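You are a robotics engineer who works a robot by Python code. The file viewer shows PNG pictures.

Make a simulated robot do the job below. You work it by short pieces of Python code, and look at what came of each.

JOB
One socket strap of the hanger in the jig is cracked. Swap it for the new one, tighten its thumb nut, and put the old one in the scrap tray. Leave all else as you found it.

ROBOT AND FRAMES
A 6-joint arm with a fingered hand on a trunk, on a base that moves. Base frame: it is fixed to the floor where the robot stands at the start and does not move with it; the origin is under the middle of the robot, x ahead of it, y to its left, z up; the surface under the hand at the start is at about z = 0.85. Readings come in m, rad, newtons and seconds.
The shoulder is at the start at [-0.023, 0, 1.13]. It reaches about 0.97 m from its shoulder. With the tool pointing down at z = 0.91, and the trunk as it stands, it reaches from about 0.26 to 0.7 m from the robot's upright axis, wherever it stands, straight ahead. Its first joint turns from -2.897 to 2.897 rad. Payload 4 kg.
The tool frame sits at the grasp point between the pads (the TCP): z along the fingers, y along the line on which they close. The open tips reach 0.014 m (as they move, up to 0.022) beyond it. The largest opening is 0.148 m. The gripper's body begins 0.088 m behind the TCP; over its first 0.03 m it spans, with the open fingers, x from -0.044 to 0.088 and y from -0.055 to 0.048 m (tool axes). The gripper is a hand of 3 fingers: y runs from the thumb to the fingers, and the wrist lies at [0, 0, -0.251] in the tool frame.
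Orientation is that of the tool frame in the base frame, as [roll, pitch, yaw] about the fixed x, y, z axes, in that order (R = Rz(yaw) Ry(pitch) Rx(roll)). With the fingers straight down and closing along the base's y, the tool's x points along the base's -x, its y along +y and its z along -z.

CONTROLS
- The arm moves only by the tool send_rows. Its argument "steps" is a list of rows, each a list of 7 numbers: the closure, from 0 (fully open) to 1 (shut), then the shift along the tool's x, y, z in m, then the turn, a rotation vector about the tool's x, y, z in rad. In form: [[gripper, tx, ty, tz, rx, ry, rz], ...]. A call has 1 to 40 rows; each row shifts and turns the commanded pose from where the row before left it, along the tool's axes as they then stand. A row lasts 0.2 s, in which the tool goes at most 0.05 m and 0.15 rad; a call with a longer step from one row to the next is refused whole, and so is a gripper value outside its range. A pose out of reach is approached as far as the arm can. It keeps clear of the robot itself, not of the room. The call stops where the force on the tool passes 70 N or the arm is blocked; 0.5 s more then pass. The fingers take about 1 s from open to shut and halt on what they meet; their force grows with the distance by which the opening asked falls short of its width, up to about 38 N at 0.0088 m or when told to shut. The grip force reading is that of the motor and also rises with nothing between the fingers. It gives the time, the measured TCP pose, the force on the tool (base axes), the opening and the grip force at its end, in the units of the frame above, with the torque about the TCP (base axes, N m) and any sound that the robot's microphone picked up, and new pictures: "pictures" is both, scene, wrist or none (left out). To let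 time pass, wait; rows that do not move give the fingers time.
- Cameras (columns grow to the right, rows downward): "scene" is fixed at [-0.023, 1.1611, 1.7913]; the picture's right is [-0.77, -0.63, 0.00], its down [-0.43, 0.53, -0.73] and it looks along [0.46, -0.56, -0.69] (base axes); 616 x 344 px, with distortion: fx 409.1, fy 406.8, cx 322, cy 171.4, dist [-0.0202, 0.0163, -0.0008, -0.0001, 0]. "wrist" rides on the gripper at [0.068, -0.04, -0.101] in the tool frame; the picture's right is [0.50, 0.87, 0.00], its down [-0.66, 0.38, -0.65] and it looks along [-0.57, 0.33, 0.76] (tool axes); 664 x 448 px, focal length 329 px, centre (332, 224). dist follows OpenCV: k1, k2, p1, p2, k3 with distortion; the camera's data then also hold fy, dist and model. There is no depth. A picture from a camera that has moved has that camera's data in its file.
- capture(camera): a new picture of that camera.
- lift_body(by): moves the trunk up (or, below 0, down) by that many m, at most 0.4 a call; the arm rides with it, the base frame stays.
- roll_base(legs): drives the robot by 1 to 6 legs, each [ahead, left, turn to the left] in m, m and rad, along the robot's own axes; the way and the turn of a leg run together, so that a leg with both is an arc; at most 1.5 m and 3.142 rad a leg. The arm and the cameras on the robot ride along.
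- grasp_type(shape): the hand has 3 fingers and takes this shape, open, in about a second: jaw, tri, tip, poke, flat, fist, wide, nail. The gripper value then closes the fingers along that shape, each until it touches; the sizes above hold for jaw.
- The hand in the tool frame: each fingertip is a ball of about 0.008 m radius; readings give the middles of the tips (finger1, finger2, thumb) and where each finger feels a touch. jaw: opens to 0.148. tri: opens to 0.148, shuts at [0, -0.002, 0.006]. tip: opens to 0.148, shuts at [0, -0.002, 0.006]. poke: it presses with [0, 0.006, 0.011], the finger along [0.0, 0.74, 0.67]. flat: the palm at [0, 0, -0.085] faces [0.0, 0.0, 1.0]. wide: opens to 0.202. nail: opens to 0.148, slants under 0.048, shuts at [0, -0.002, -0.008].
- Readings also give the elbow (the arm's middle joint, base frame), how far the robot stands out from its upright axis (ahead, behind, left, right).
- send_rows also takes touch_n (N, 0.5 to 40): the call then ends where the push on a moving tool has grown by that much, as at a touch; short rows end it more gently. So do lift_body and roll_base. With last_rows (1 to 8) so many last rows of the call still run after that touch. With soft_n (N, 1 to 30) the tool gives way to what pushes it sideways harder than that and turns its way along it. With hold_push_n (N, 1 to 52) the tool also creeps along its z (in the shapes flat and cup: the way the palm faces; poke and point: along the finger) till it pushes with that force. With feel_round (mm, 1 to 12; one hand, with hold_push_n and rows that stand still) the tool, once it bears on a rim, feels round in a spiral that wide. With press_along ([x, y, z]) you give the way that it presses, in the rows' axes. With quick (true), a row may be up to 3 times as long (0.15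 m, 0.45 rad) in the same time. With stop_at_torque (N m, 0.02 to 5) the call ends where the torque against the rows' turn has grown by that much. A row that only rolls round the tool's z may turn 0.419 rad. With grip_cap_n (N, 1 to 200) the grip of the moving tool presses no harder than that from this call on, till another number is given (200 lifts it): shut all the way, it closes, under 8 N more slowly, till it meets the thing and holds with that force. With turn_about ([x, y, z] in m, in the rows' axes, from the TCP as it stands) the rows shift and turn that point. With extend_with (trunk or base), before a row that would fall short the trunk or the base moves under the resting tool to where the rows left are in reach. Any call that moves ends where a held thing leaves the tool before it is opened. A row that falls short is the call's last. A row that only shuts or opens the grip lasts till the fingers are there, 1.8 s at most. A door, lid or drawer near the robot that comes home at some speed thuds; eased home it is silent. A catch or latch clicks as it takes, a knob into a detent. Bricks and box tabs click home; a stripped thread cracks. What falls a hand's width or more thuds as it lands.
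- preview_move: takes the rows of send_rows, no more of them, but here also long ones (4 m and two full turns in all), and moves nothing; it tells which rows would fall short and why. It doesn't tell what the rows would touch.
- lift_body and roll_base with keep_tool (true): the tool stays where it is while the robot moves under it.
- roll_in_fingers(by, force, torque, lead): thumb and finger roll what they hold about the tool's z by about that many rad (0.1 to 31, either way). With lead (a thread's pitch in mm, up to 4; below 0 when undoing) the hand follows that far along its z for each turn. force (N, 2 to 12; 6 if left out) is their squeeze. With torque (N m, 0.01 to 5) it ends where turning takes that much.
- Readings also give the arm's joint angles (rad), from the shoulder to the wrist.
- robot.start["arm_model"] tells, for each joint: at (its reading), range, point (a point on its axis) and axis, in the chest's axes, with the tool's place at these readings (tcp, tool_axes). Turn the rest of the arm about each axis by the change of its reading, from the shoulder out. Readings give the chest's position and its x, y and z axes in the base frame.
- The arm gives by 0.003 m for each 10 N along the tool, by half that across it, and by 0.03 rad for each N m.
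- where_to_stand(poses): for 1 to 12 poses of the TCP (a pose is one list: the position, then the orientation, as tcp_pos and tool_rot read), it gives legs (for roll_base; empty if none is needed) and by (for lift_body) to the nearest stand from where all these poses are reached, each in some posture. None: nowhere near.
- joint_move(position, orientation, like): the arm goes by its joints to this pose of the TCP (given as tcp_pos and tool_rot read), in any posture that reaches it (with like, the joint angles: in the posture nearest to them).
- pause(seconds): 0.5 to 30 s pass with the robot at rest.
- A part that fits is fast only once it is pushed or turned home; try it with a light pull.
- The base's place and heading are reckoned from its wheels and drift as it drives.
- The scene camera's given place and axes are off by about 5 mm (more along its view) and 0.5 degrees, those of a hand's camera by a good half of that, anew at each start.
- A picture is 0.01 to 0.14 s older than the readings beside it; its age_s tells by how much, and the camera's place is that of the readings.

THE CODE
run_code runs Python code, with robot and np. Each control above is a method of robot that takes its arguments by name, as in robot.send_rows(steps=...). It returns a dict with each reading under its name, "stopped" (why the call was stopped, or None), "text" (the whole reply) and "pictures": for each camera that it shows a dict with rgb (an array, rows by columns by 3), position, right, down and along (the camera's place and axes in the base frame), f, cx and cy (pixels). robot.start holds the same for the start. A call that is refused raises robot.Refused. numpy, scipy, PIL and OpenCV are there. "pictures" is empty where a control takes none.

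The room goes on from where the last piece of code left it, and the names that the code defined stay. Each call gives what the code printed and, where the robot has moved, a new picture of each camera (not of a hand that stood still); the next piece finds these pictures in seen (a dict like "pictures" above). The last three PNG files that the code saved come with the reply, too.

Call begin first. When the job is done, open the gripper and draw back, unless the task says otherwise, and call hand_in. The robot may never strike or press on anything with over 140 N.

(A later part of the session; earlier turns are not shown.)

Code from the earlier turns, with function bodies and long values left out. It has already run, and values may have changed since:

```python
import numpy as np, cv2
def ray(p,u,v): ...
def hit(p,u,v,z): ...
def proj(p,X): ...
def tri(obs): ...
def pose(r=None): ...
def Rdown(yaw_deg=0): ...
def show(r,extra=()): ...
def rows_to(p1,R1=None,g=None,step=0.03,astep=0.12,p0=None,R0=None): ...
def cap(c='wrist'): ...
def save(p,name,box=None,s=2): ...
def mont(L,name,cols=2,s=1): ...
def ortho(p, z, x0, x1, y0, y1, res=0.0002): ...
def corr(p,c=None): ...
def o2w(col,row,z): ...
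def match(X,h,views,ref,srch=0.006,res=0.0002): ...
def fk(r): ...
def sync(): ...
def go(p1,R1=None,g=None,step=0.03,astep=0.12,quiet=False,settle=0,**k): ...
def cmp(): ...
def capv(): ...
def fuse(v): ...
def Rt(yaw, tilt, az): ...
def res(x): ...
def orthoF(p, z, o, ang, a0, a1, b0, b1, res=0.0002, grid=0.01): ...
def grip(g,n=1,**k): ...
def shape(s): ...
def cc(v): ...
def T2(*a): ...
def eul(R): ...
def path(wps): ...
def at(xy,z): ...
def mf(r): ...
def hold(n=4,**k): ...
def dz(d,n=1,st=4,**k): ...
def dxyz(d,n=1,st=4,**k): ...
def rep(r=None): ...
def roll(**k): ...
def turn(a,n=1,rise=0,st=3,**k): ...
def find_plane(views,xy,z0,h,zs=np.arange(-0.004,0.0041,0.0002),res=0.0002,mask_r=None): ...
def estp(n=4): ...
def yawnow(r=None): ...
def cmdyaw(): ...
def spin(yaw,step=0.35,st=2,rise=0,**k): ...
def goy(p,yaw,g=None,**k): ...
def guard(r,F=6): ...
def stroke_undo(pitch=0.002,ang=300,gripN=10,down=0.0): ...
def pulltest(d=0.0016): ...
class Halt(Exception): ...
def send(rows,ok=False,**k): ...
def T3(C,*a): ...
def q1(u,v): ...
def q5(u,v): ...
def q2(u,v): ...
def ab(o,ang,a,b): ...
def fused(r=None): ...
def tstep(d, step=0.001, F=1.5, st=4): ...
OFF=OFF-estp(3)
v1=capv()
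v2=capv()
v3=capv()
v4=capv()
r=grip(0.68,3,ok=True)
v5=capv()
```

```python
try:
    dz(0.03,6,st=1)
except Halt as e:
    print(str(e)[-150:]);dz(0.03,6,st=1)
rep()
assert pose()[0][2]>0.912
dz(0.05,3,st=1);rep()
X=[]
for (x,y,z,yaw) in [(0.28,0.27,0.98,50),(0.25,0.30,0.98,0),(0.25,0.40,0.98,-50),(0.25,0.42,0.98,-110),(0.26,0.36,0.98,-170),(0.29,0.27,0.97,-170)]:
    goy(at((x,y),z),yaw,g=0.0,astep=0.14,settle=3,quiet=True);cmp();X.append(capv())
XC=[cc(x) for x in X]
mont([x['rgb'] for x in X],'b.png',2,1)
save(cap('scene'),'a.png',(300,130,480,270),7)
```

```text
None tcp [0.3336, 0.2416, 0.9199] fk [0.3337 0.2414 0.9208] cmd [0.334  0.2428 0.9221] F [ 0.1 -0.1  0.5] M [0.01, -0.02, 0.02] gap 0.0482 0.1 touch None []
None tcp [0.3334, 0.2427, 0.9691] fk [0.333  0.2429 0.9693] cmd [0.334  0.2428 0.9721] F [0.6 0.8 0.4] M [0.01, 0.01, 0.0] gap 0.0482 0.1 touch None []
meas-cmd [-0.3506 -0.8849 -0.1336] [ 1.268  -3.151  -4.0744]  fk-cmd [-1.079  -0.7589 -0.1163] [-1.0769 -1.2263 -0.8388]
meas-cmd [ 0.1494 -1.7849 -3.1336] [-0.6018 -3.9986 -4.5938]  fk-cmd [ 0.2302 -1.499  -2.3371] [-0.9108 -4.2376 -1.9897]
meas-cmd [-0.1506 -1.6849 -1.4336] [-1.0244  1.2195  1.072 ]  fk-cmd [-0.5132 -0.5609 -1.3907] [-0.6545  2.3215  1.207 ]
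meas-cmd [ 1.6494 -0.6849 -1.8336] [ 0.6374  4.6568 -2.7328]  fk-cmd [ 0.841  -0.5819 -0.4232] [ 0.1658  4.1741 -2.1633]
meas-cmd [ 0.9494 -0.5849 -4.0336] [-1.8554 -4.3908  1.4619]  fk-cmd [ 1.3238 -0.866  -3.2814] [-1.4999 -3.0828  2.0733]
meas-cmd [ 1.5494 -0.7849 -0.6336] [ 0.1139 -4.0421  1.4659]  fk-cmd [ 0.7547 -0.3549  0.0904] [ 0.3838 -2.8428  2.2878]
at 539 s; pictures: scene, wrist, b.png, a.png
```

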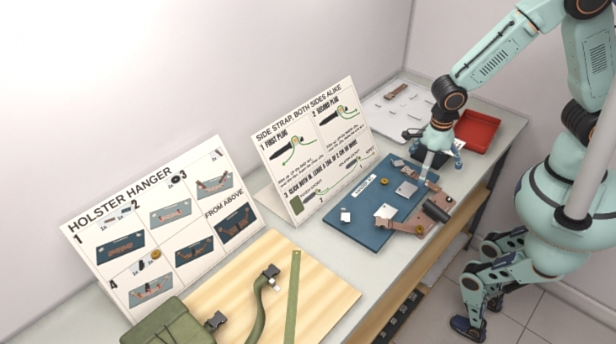

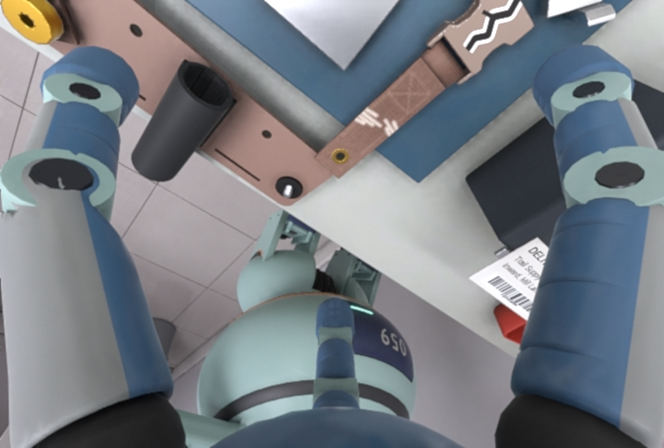

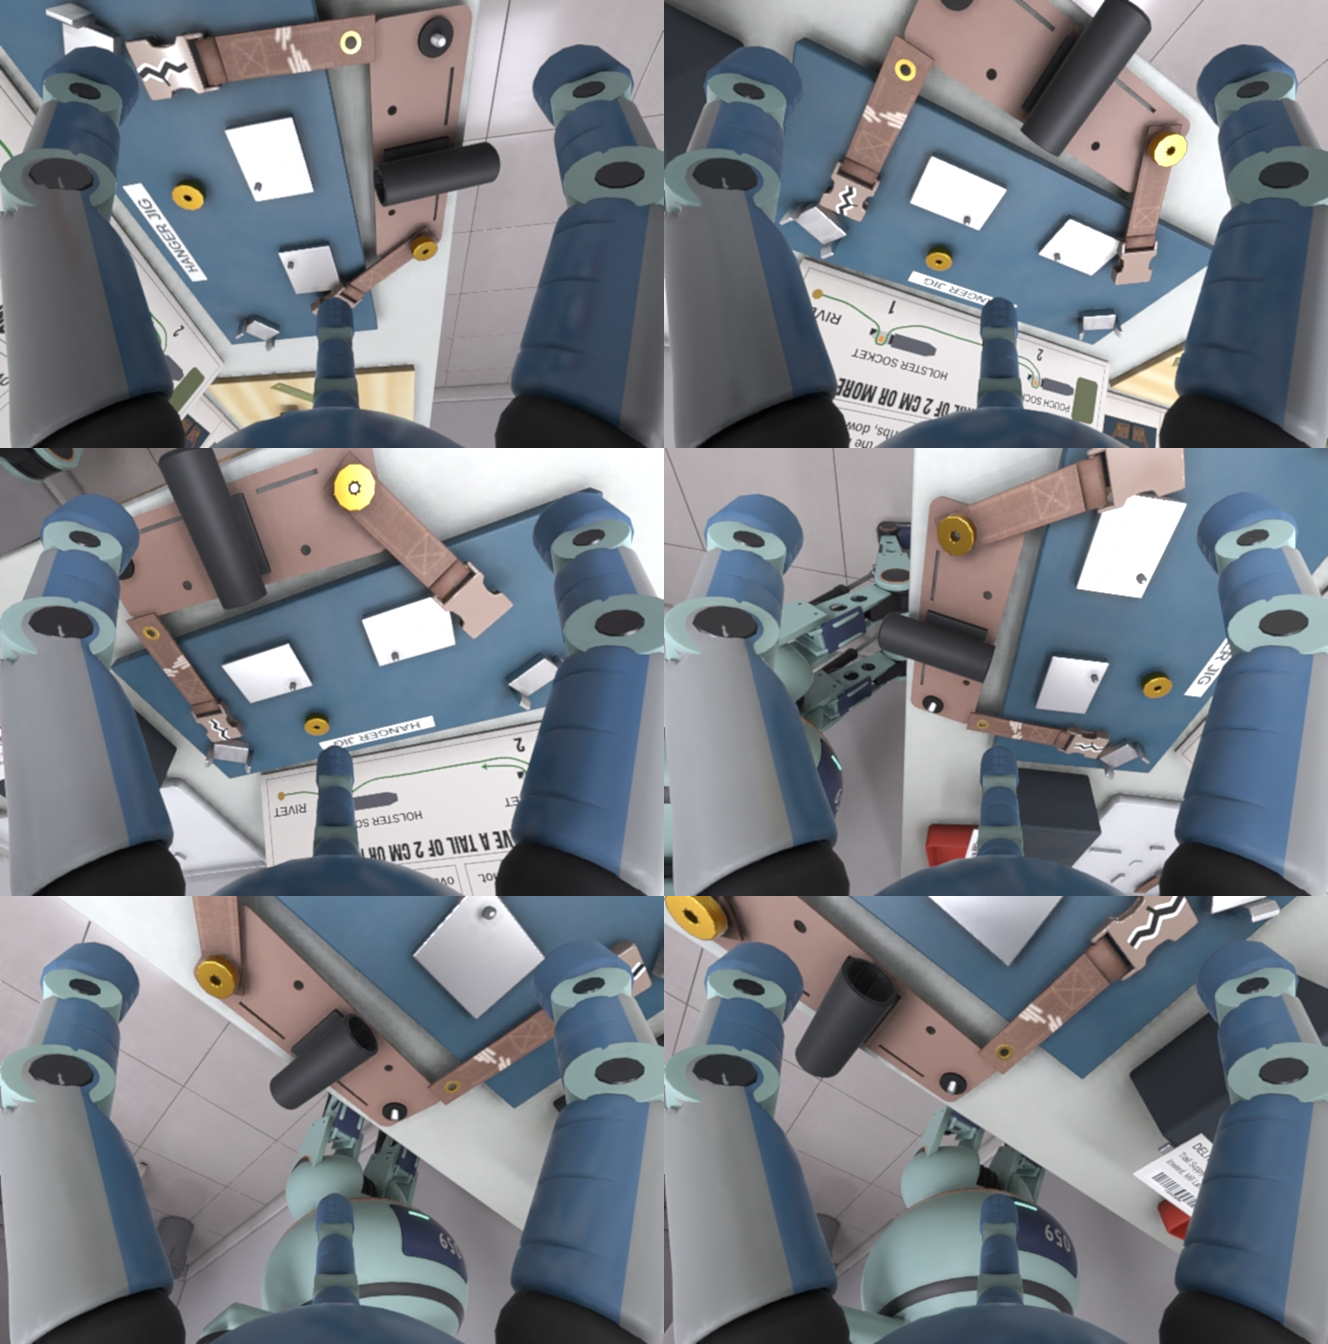

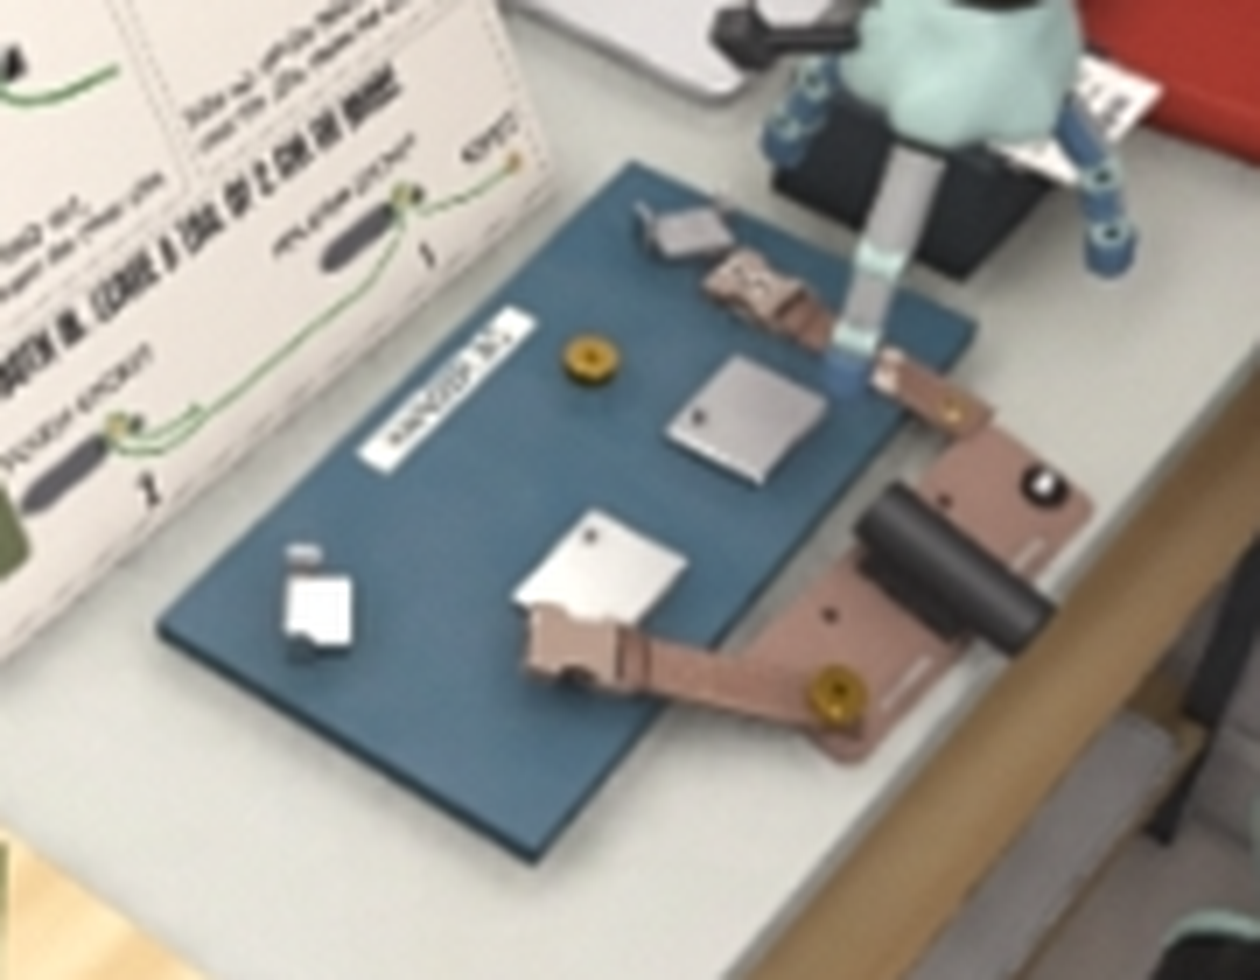

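```python
HR=T3(XC,(0,392,110),(1,991-664,74),(2,187,585-448),(3,971-664,684-448),(4,402,1063-896),(5,930-664,1030-896));print('holeR',HR)
HL=T3(XC,(0,388,211),(1,1095-664,146),(2,305,550-448),(3,987-664,595-448),(4,300,985-896),(5,800-664,927-896));print('holeL',HL)
NL=T3(XC,(0,425,250),(1,1170-664,151),(2,354,488-448),(3,955-664,536-448),(4,215,978-896),(5,697-664,916-896));print('nutL',NL)
E=T3(XC,(0,350,43),(1,905-664,70),(2,151,633-448),(3,982-664,724-448),(4,452,1087-896),(5,1003-664,1052-896));print('eye',E)
print('stud',T3(XC,(0,438,40),(3,931-664,708-448),(4,394,1115-896),(5,951-664,1087-896)))
for i,u,v in [(3,914-664,500-448),(3,903-664,800-448),(5,1290-664,1290-896),(0,478,30),(0,438,320)]: print('edge',hit(XC[i],u,v,0.8535))
save(X[0],'a.png',(100,0,520,320),3.4)
save(X[3],'b.png',(180,0,560,340),3.4)
save(X[5],'c.png',(0,0,600,230),2.6)
```

```text
holeR (array([0.2463, 0.2891, 0.865 ]), [0.00253, 0.00266, 0.00263, 0.00286, 0.00781, 0.00299])
holeL (array([0.2503, 0.3793, 0.8645]), [0.00248, 0.00104, 0.00047, 0.00058, 0.00083, 0.0014])
nutL (array([0.2237, 0.4215, 0.8747]), [0.00037, 0.00143, 0.00019, 0.00028, 0.0004, 0.0019])
eye (array([0.2658, 0.2431, 0.8714]), [0.00057, 0.00019, 0.00041, 0.00048, 0.00049, 0.00072])
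stud (array([0.2142, 0.2521, 0.8656]), [0.0003, 0.00038, 0.00033, 0.00035])
edge [0.1947 0.4323 0.8535]
edge [0.1823 0.0421 0.8535]
edge [ 0.2282 -0.4026  0.8535]
edge [0.1873 0.2537 0.8535]
edge [0.2026 0.5734 0.8535]
at 539 s; pictures: a.png, b.png, c.png
```

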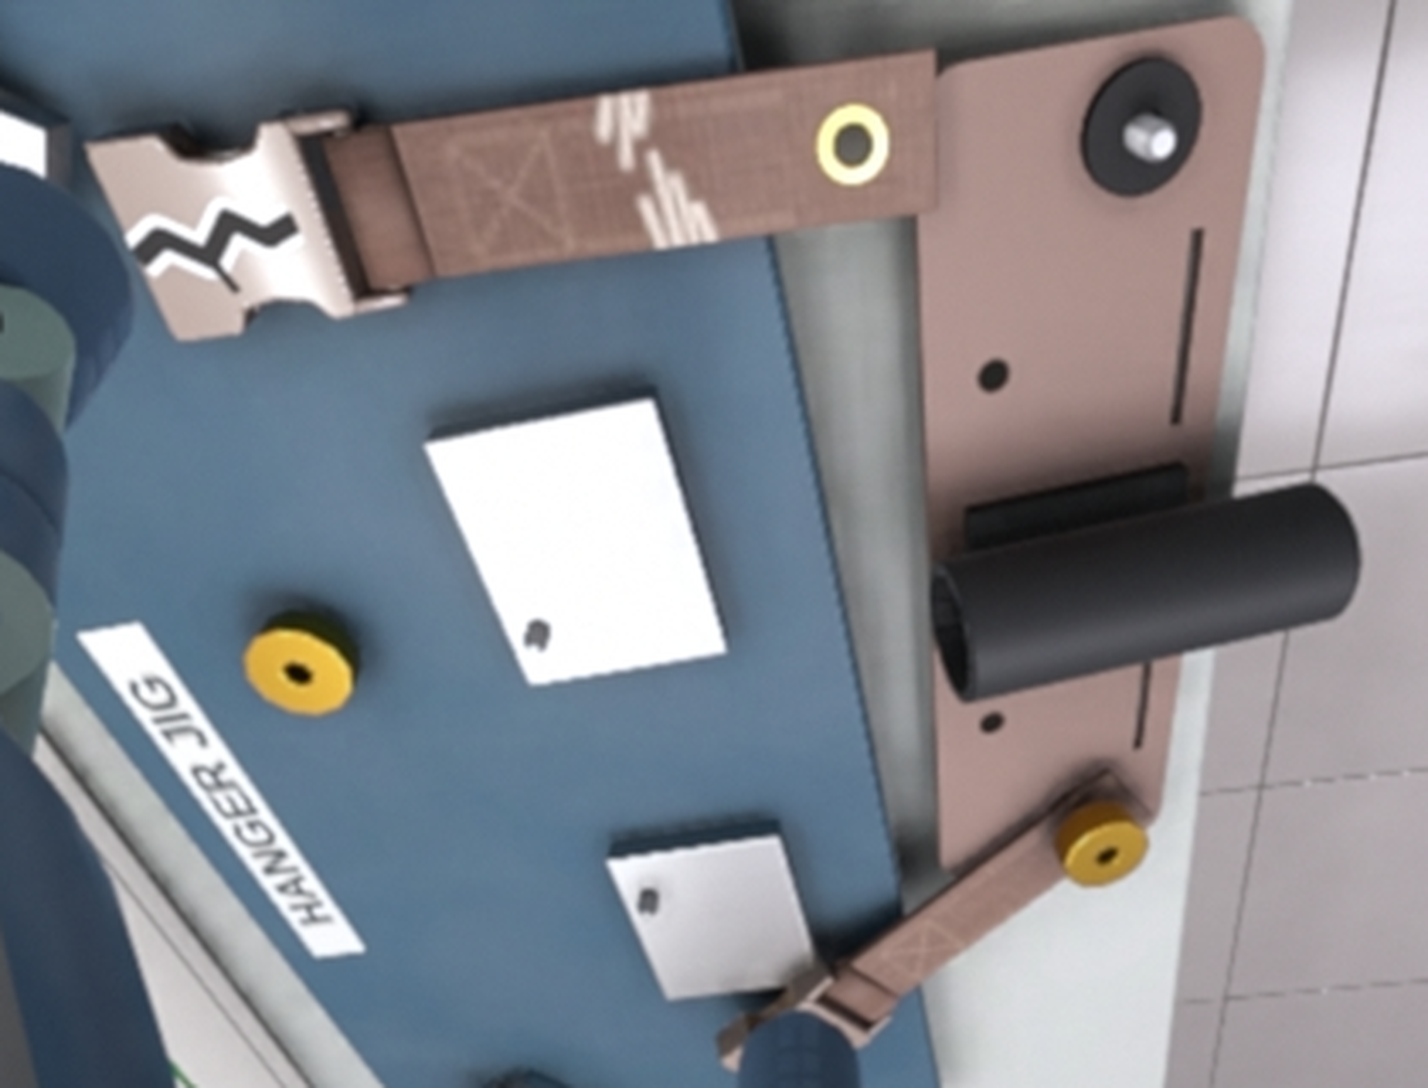

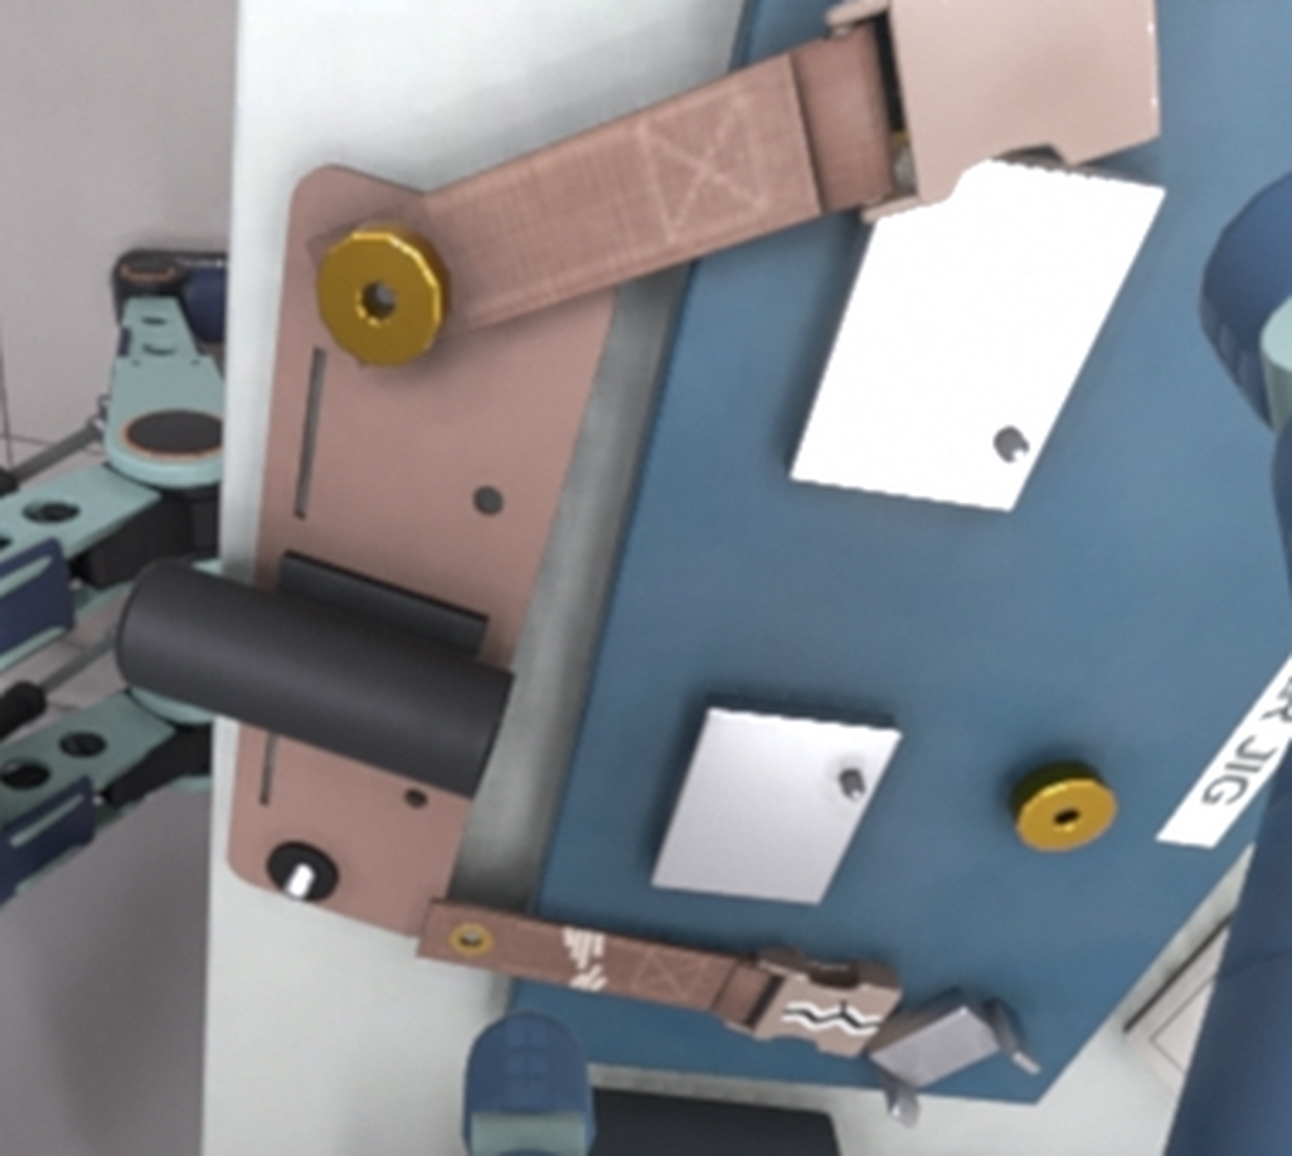

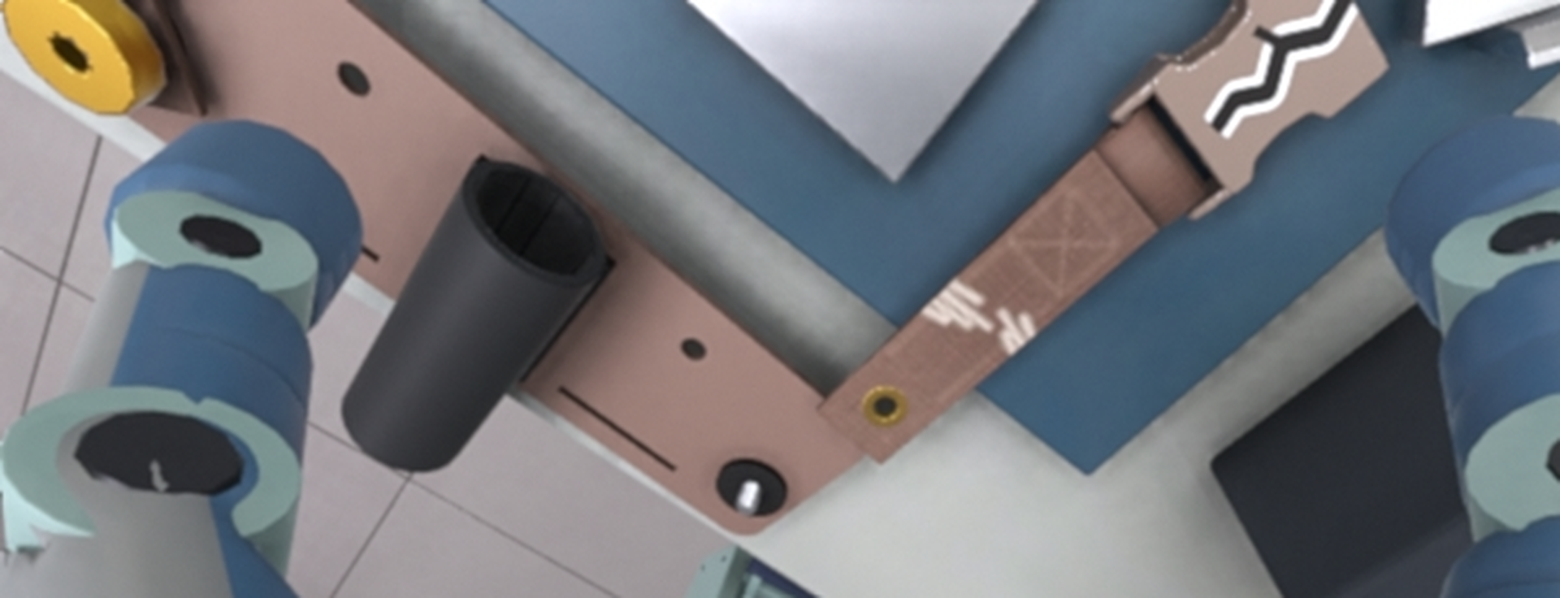

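```python
def qq(i,x0,y0,s): return lambda u,v:(i,x0+(u+.5)/s-.5,y0+(v+.5)/s-.5)
a_=qq(0,100,0,3.4);b_=qq(3,180,0,3.4);c_=qq(5,0,0,2.6)
E=T3(XC,a_(853,145),b_(470,938),c_(884,406));print('eye',E)
Sx=T3(XC,a_(512,188),b_(664,972),c_(1063,243));print('stitch',Sx)
print('crack',T3(XC,a_(294,226),b_(787,1012),c_(1216,127)))
HR=T3(XC,a_(993,375),b_(415,798),c_(693,349));HL=T3(XC,a_(991,722),b_(487,500),c_(353,77));print(HR,HL)
SR=T3(XC,a_(1198,230),b_(265,803),c_(675,469));SR2=T3(XC,a_(1176,424),c_(560,388));SL=T3(XC,a_(1139,748),b_(320,348));print(SR,SR2,SL)
pts=np.array([HR[0],HL[0],SR[0],SR2[0],SL[0]]);c=pts.mean(0);U,s_,Vt=np.linalg.svd(pts-c);n=Vt[2]*np.sign(Vt[2][2]);print(n,(pts-c)@n,np.degrees(np.arccos(n[2])))
d=Sx[0]-E[0];ang=np.degrees(np.arctan2(d[1],d[0]));print(ang)
mont([orthoF(XC[i],0.873,E[0][:2],ang,-0.03,0.165,-0.04,0.05) for i in (0,1)],'a.png',1,1.5)
```

```text
eye (array([0.2656, 0.2427, 0.8704]), [0.0002, 0.00048, 0.00059])
stitch (array([0.3252, 0.2386, 0.8713]), [0.00035, 0.00026, 0.0005])
crack (array([0.3625, 0.2358, 0.8792]), [0.00013, 0.00086, 0.00075])
(array([0.2438, 0.29  , 0.8646]), [0.00021, 0.00051, 0.00063]) (array([0.2498, 0.3799, 0.8644]), [0.00023, 0.00027, 0.00044])
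(array([0.2027, 0.2721, 0.8555]), [0.00023, 0.00088, 0.00075]) (array([0.2052, 0.311 , 0.8566]), [2e-05, 2e-05]) (array([0.2112, 0.4034, 0.8554]), [0.00045, 0.00045])
[-0.211   0.0163  0.9773] [-0.      0.     -0.0005  0.0007 -0.0002] 12.218536585222942
-3.9912097532011317
at 539 s; pictures: a.png
```

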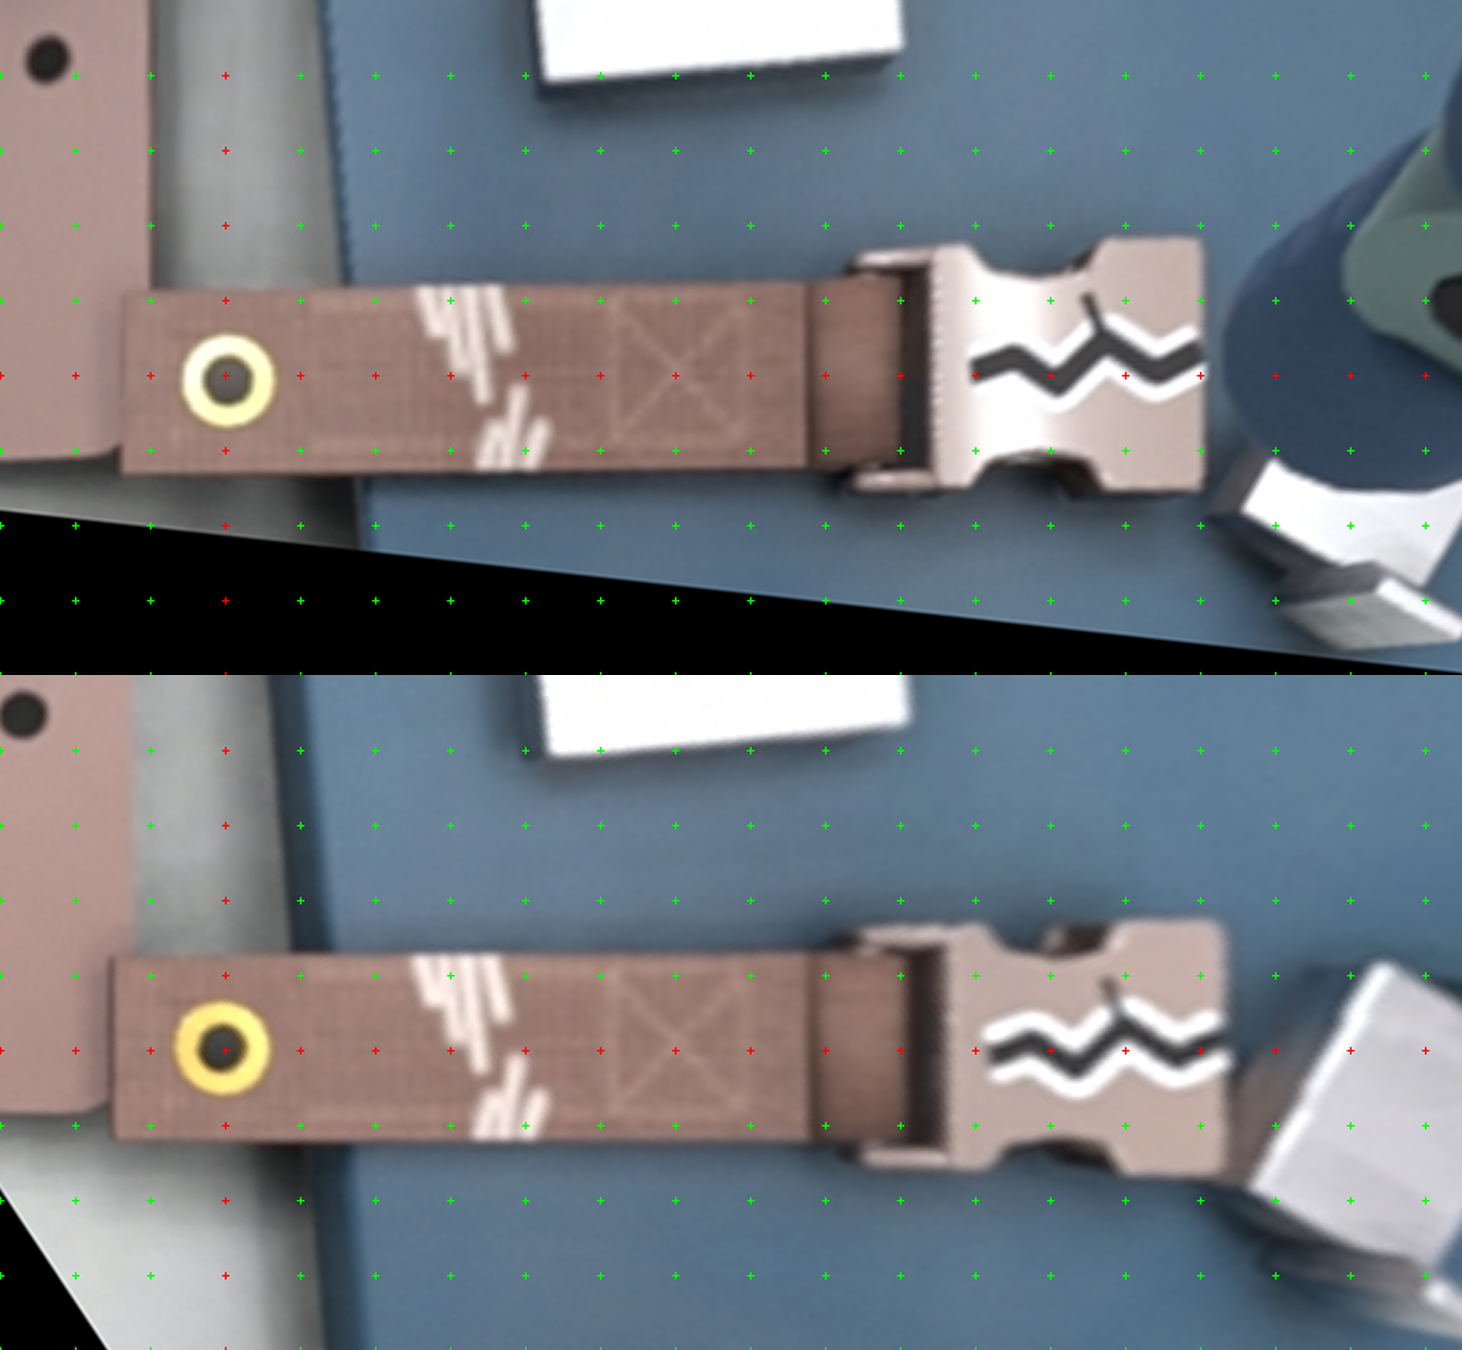

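```python
ang=-3.6;G=ab(E[0],ang,0.053,0.0064+0.0003)
goy(at(G,0.96),ang,astep=0.14,settle=1,quiet=True)
r=shape('nail');r=grip(0.69,5,grip_cap_n=5);print(r['finger_gap'],r['fingertips'])
for z in (0.92,0.905,0.895): go(at(G,z),Rdown(ang),step=0.005,settle=3,quiet=True)
OFF=OFF-estp(3);print(OFF)
go(at(G,0.884),Rdown(ang),step=0.003,settle=3,quiet=True);rep()
r=tstep(-0.018,0.0012,F=1.0)
print(r['fingertips'])
v=capv();save(v,'a.png')
save(cap('scene'),'b.png',(370,130,470,220),10)
```

```text
0.0474 [[0.0262, 0.0157, -0.0077], [-0.0266, 0.0154, -0.0079], [0.0, -0.0313, -0.0074]]
[0.0008 0.0026 0.0048]
None tcp [0.3197, 0.2484, 0.8866] fk [0.32   0.249  0.8881] cmd [0.3198 0.2487 0.8888] F [-0.05  0.06  0.03] M [-0.02, 0.03, 0.0] gap 0.0474 0.0 touch None []
None tcp [0.3202, 0.2485, 0.8684] fk [0.3194 0.249  0.8703] cmd [0.3198 0.2487 0.8708] F [-0.03 -0.11  0.03] M [-0.01, 0.0, 0.0] gap 0.0474 0.0 touch None []
[[0.0262, 0.0157, -0.0077], [-0.0266, 0.0154, -0.0079], [0.0, -0.0313, -0.0074]]
at 569 s; pictures: scene, wrist, a.png, b.png
```

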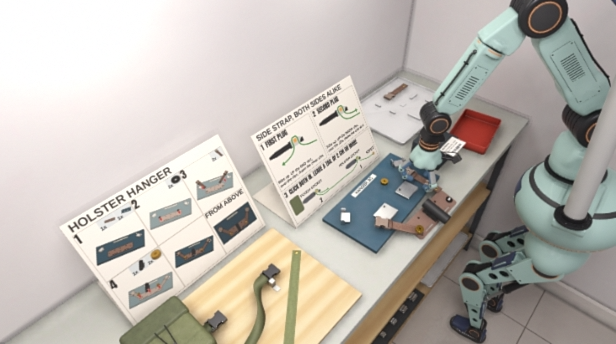

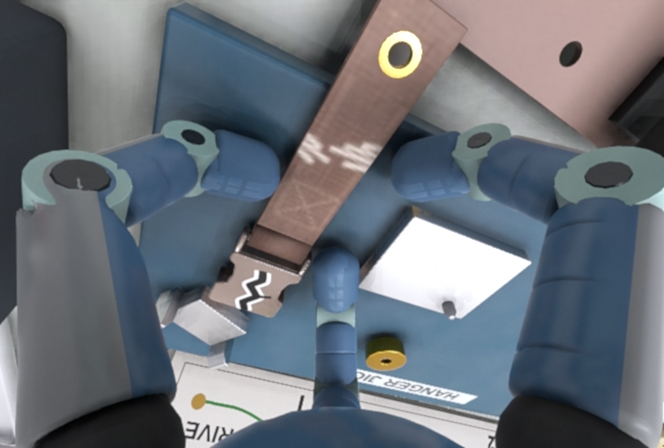

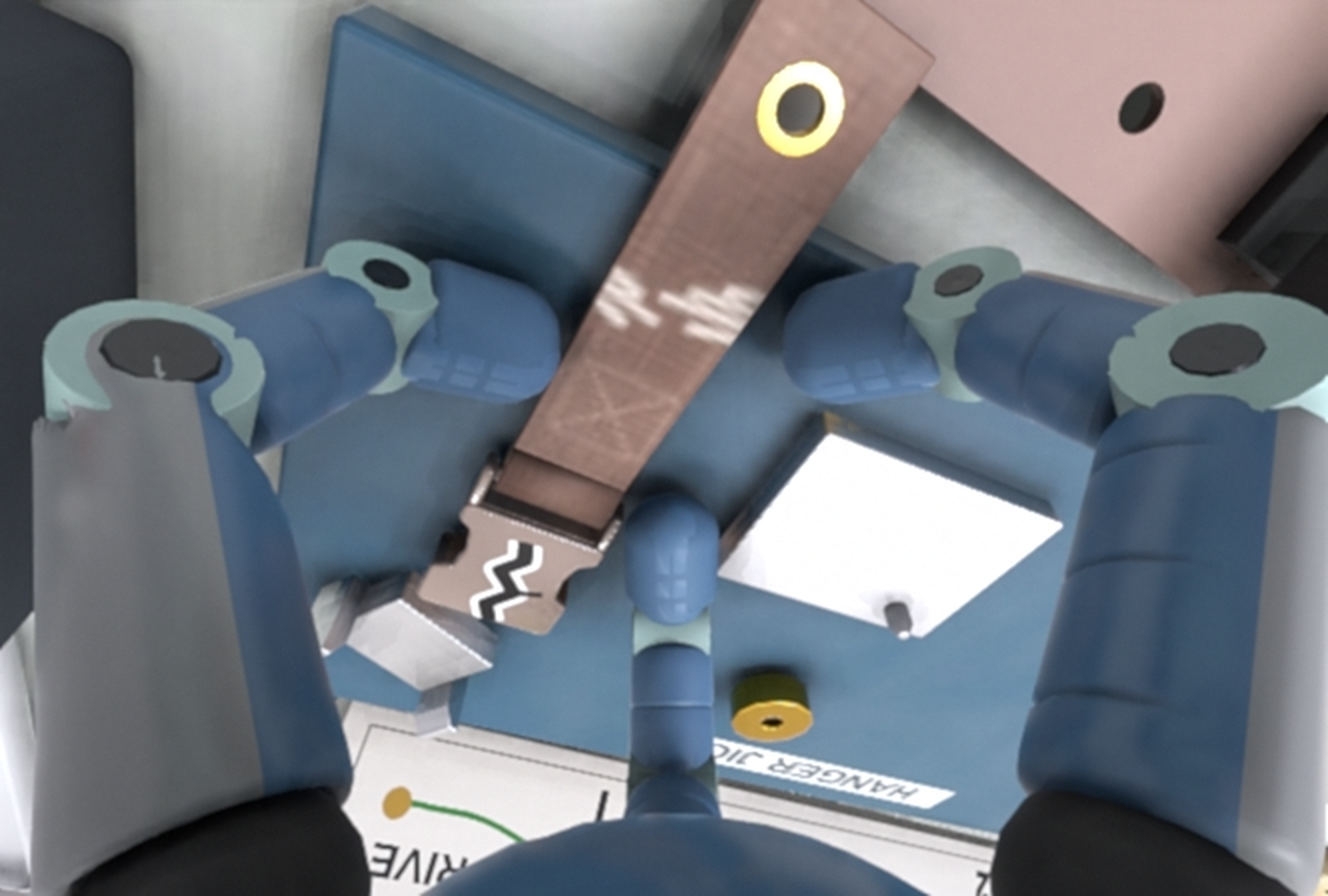

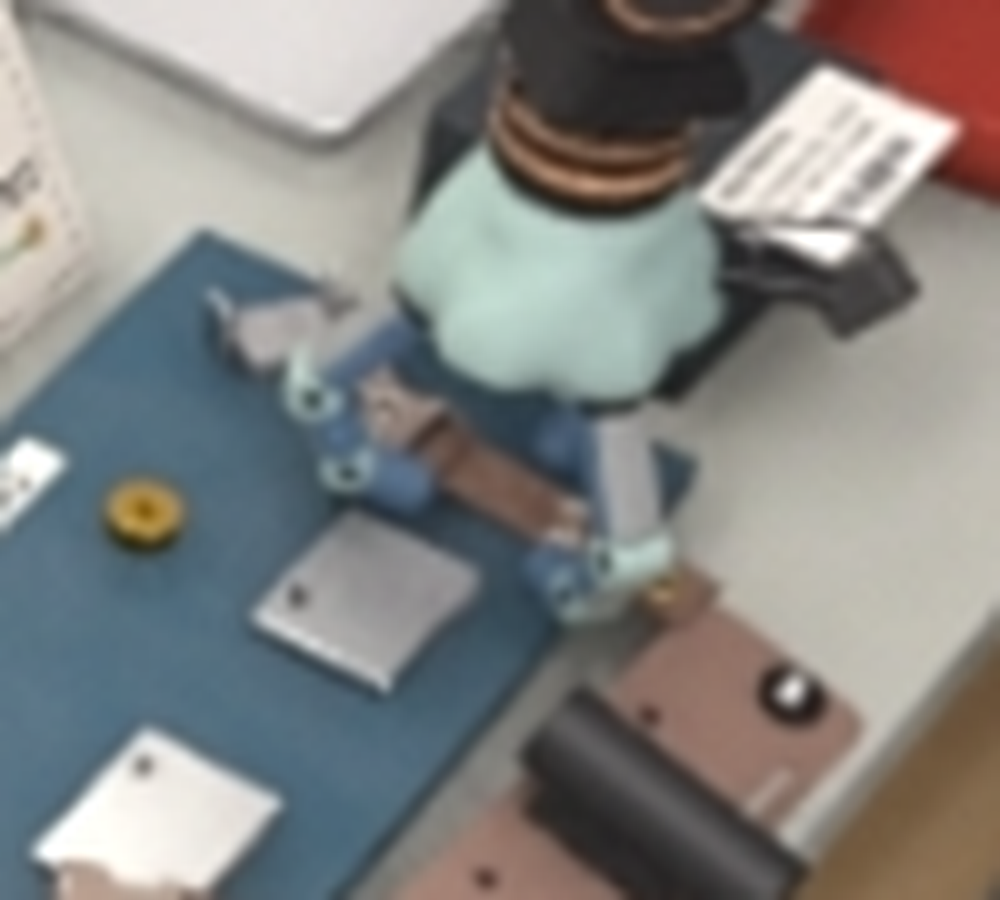

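```python
print(G,estp(4));OFF=-estp(4)
dxyz([-0.0006,-0.0025,0],st=3)
r=tstep(-0.006,0.0006,F=1.0)
print(r['fingertips'])
```

```text
[0.3189 0.2461] [-0.0002 -0.0001 -0.0017]
contact after 7 of 11
None tcp [0.3192, 0.2457, 0.8644] fk [0.3191 0.2455 0.8667] cmd [0.3192 0.2462 0.867 ] F [ 0.01 -0.01  1.22] M [0.0, -0.01, -0.02] gap 0.0475 0.1 touch [None, None, [-0.0013, -0.0291, -0.0003]] []
[[0.0262, 0.0157, -0.0077], [-0.0267, 0.0164, -0.0081], [0.0, -0.0313, -0.0074]]
at 577 s; pictures: scene, wrist
```

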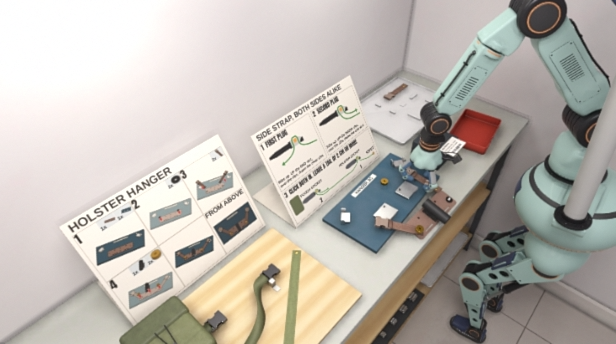

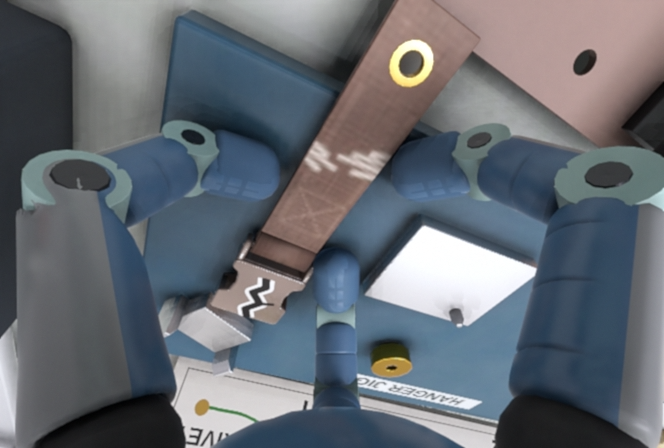

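```python
r=hold(4,hold_push_n=3,ok=True);rep()
r=grip(1.0,1,grip_cap_n=5,hold_push_n=3,ok=True);rep();print(r['fingertips']);v1=capv()
sync()
r=hold(3,ok=True);rep();print(r['fingertips'])
save(v1,'a.png',(180,0,520,340),4)
```

```text
None tcp [0.3196, 0.2458, 0.8657] fk [0.3195 0.2468 0.8663] cmd [0.3192 0.2462 0.867 ] F [-0.01 -0.02  1.85] M [0.0, -0.02, 0.01] gap 0.0463 0.1 touch [[0.0203, 0.0149, -0.0013], [-0.0221, 0.0125, -0.0004], [0.0002, -0.0304, -0.0017]] []
None tcp [0.3186, 0.2467, 0.8662] fk [0.3186 0.2462 0.8668] cmd [0.3192 0.2462 0.867 ] F [0.1 0.2 3.6] M [-0.07, 0.01, 0.02] gap 0.034 0.0 touch [[0.0193, 0.0059, -0.0028], [-0.0192, 0.0069, -0.0035], [-0.0004, -0.0219, -0.0041]] []
[[0.0201, 0.013, -0.0073], [-0.0199, 0.0114, -0.0085], [-0.0001, -0.0259, -0.0079]]
None tcp [0.3187, 0.2471, 0.8663] fk [0.3197 0.2467 0.867 ] cmd [0.3186 0.2467 0.8662] F [-0.16  0.91  3.87] M [-0.07, 0.0, -0.02] gap 0.0274 0.0 touch [[0.0087, 0.0001, -0.0054], [-0.0083, 0.0025, -0.0027], [-0.0007, -0.0273, -0.0019]] []
[[0.0082, 0.0063, -0.0078], [-0.0093, 0.0054, -0.0089], [-0.0002, -0.0325, -0.0082]]
at 580 s; pictures: scene, wrist, a.png
```

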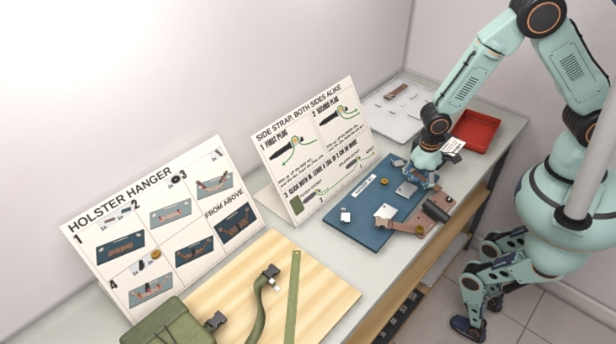

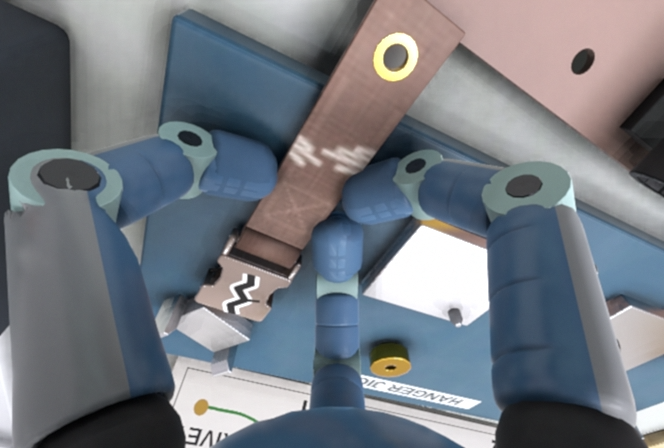

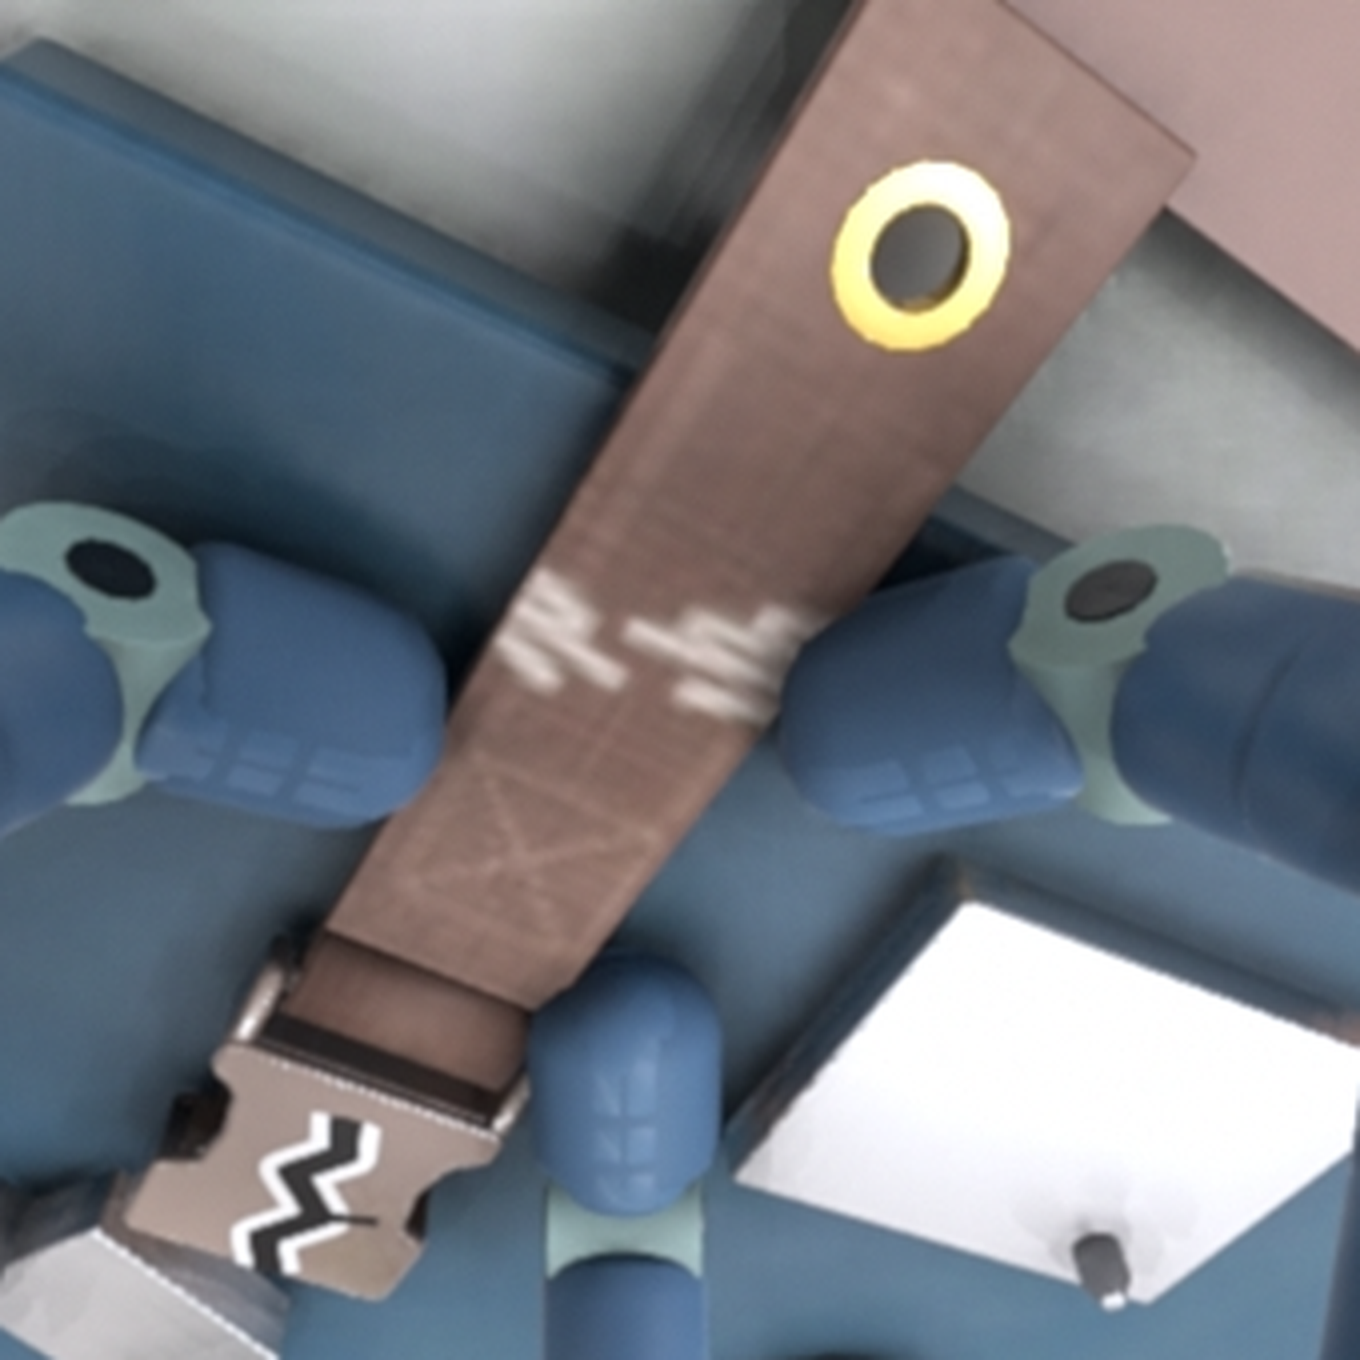

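```python
for i in range(3):
    r=hold(4,ok=True);rep();print(r['fingertips'])
v1=capv();save(v1,'a.png',(180,0,520,340),4)
```

```text
None tcp [0.3186, 0.2466, 0.8663] fk [0.3186 0.2464 0.8664] cmd [0.3186 0.2467 0.8662] F [-0.37  0.24  4.49] M [-0.08, -0.03, -0.03] gap 0.0262 5.5 touch [[0.0023, 0.0017, -0.0064], None, [0.0, -0.0276, -0.0024]] []
[[0.0067, 0.0038, -0.0093], [-0.007, 0.0038, -0.0088], [-0.0002, -0.0325, -0.0082]]
None tcp [0.3186, 0.2466, 0.8662] fk [0.3191 0.2457 0.8664] cmd [0.3186 0.2467 0.8662] F [-0.19 -0.16  3.98] M [-0.08, 0.01, -0.01] gap 0.0262 5.3 touch [[0.0027, 0.0027, -0.0067], None, [0.0002, -0.0269, -0.0029]] []
[[0.0067, 0.0038, -0.0093], [-0.007, 0.0038, -0.0088], [-0.0002, -0.0325, -0.0082]]
None tcp [0.3186, 0.2466, 0.8662] fk [0.3191 0.2457 0.8664] cmd [0.3186 0.2467 0.8662] F [-0.02  0.01  4.3 ] M [-0.08, 0.01, -0.01] gap 0.0262 5.5 touch [[0.0024, 0.0022, -0.0059], None, [0.0001, -0.0268, -0.0032]] []
[[0.0067, 0.0038, -0.0093], [-0.007, 0.0038, -0.0088], [-0.0002, -0.0325, -0.0082]]
at 583 s; pictures: scene, wrist, a.png
```

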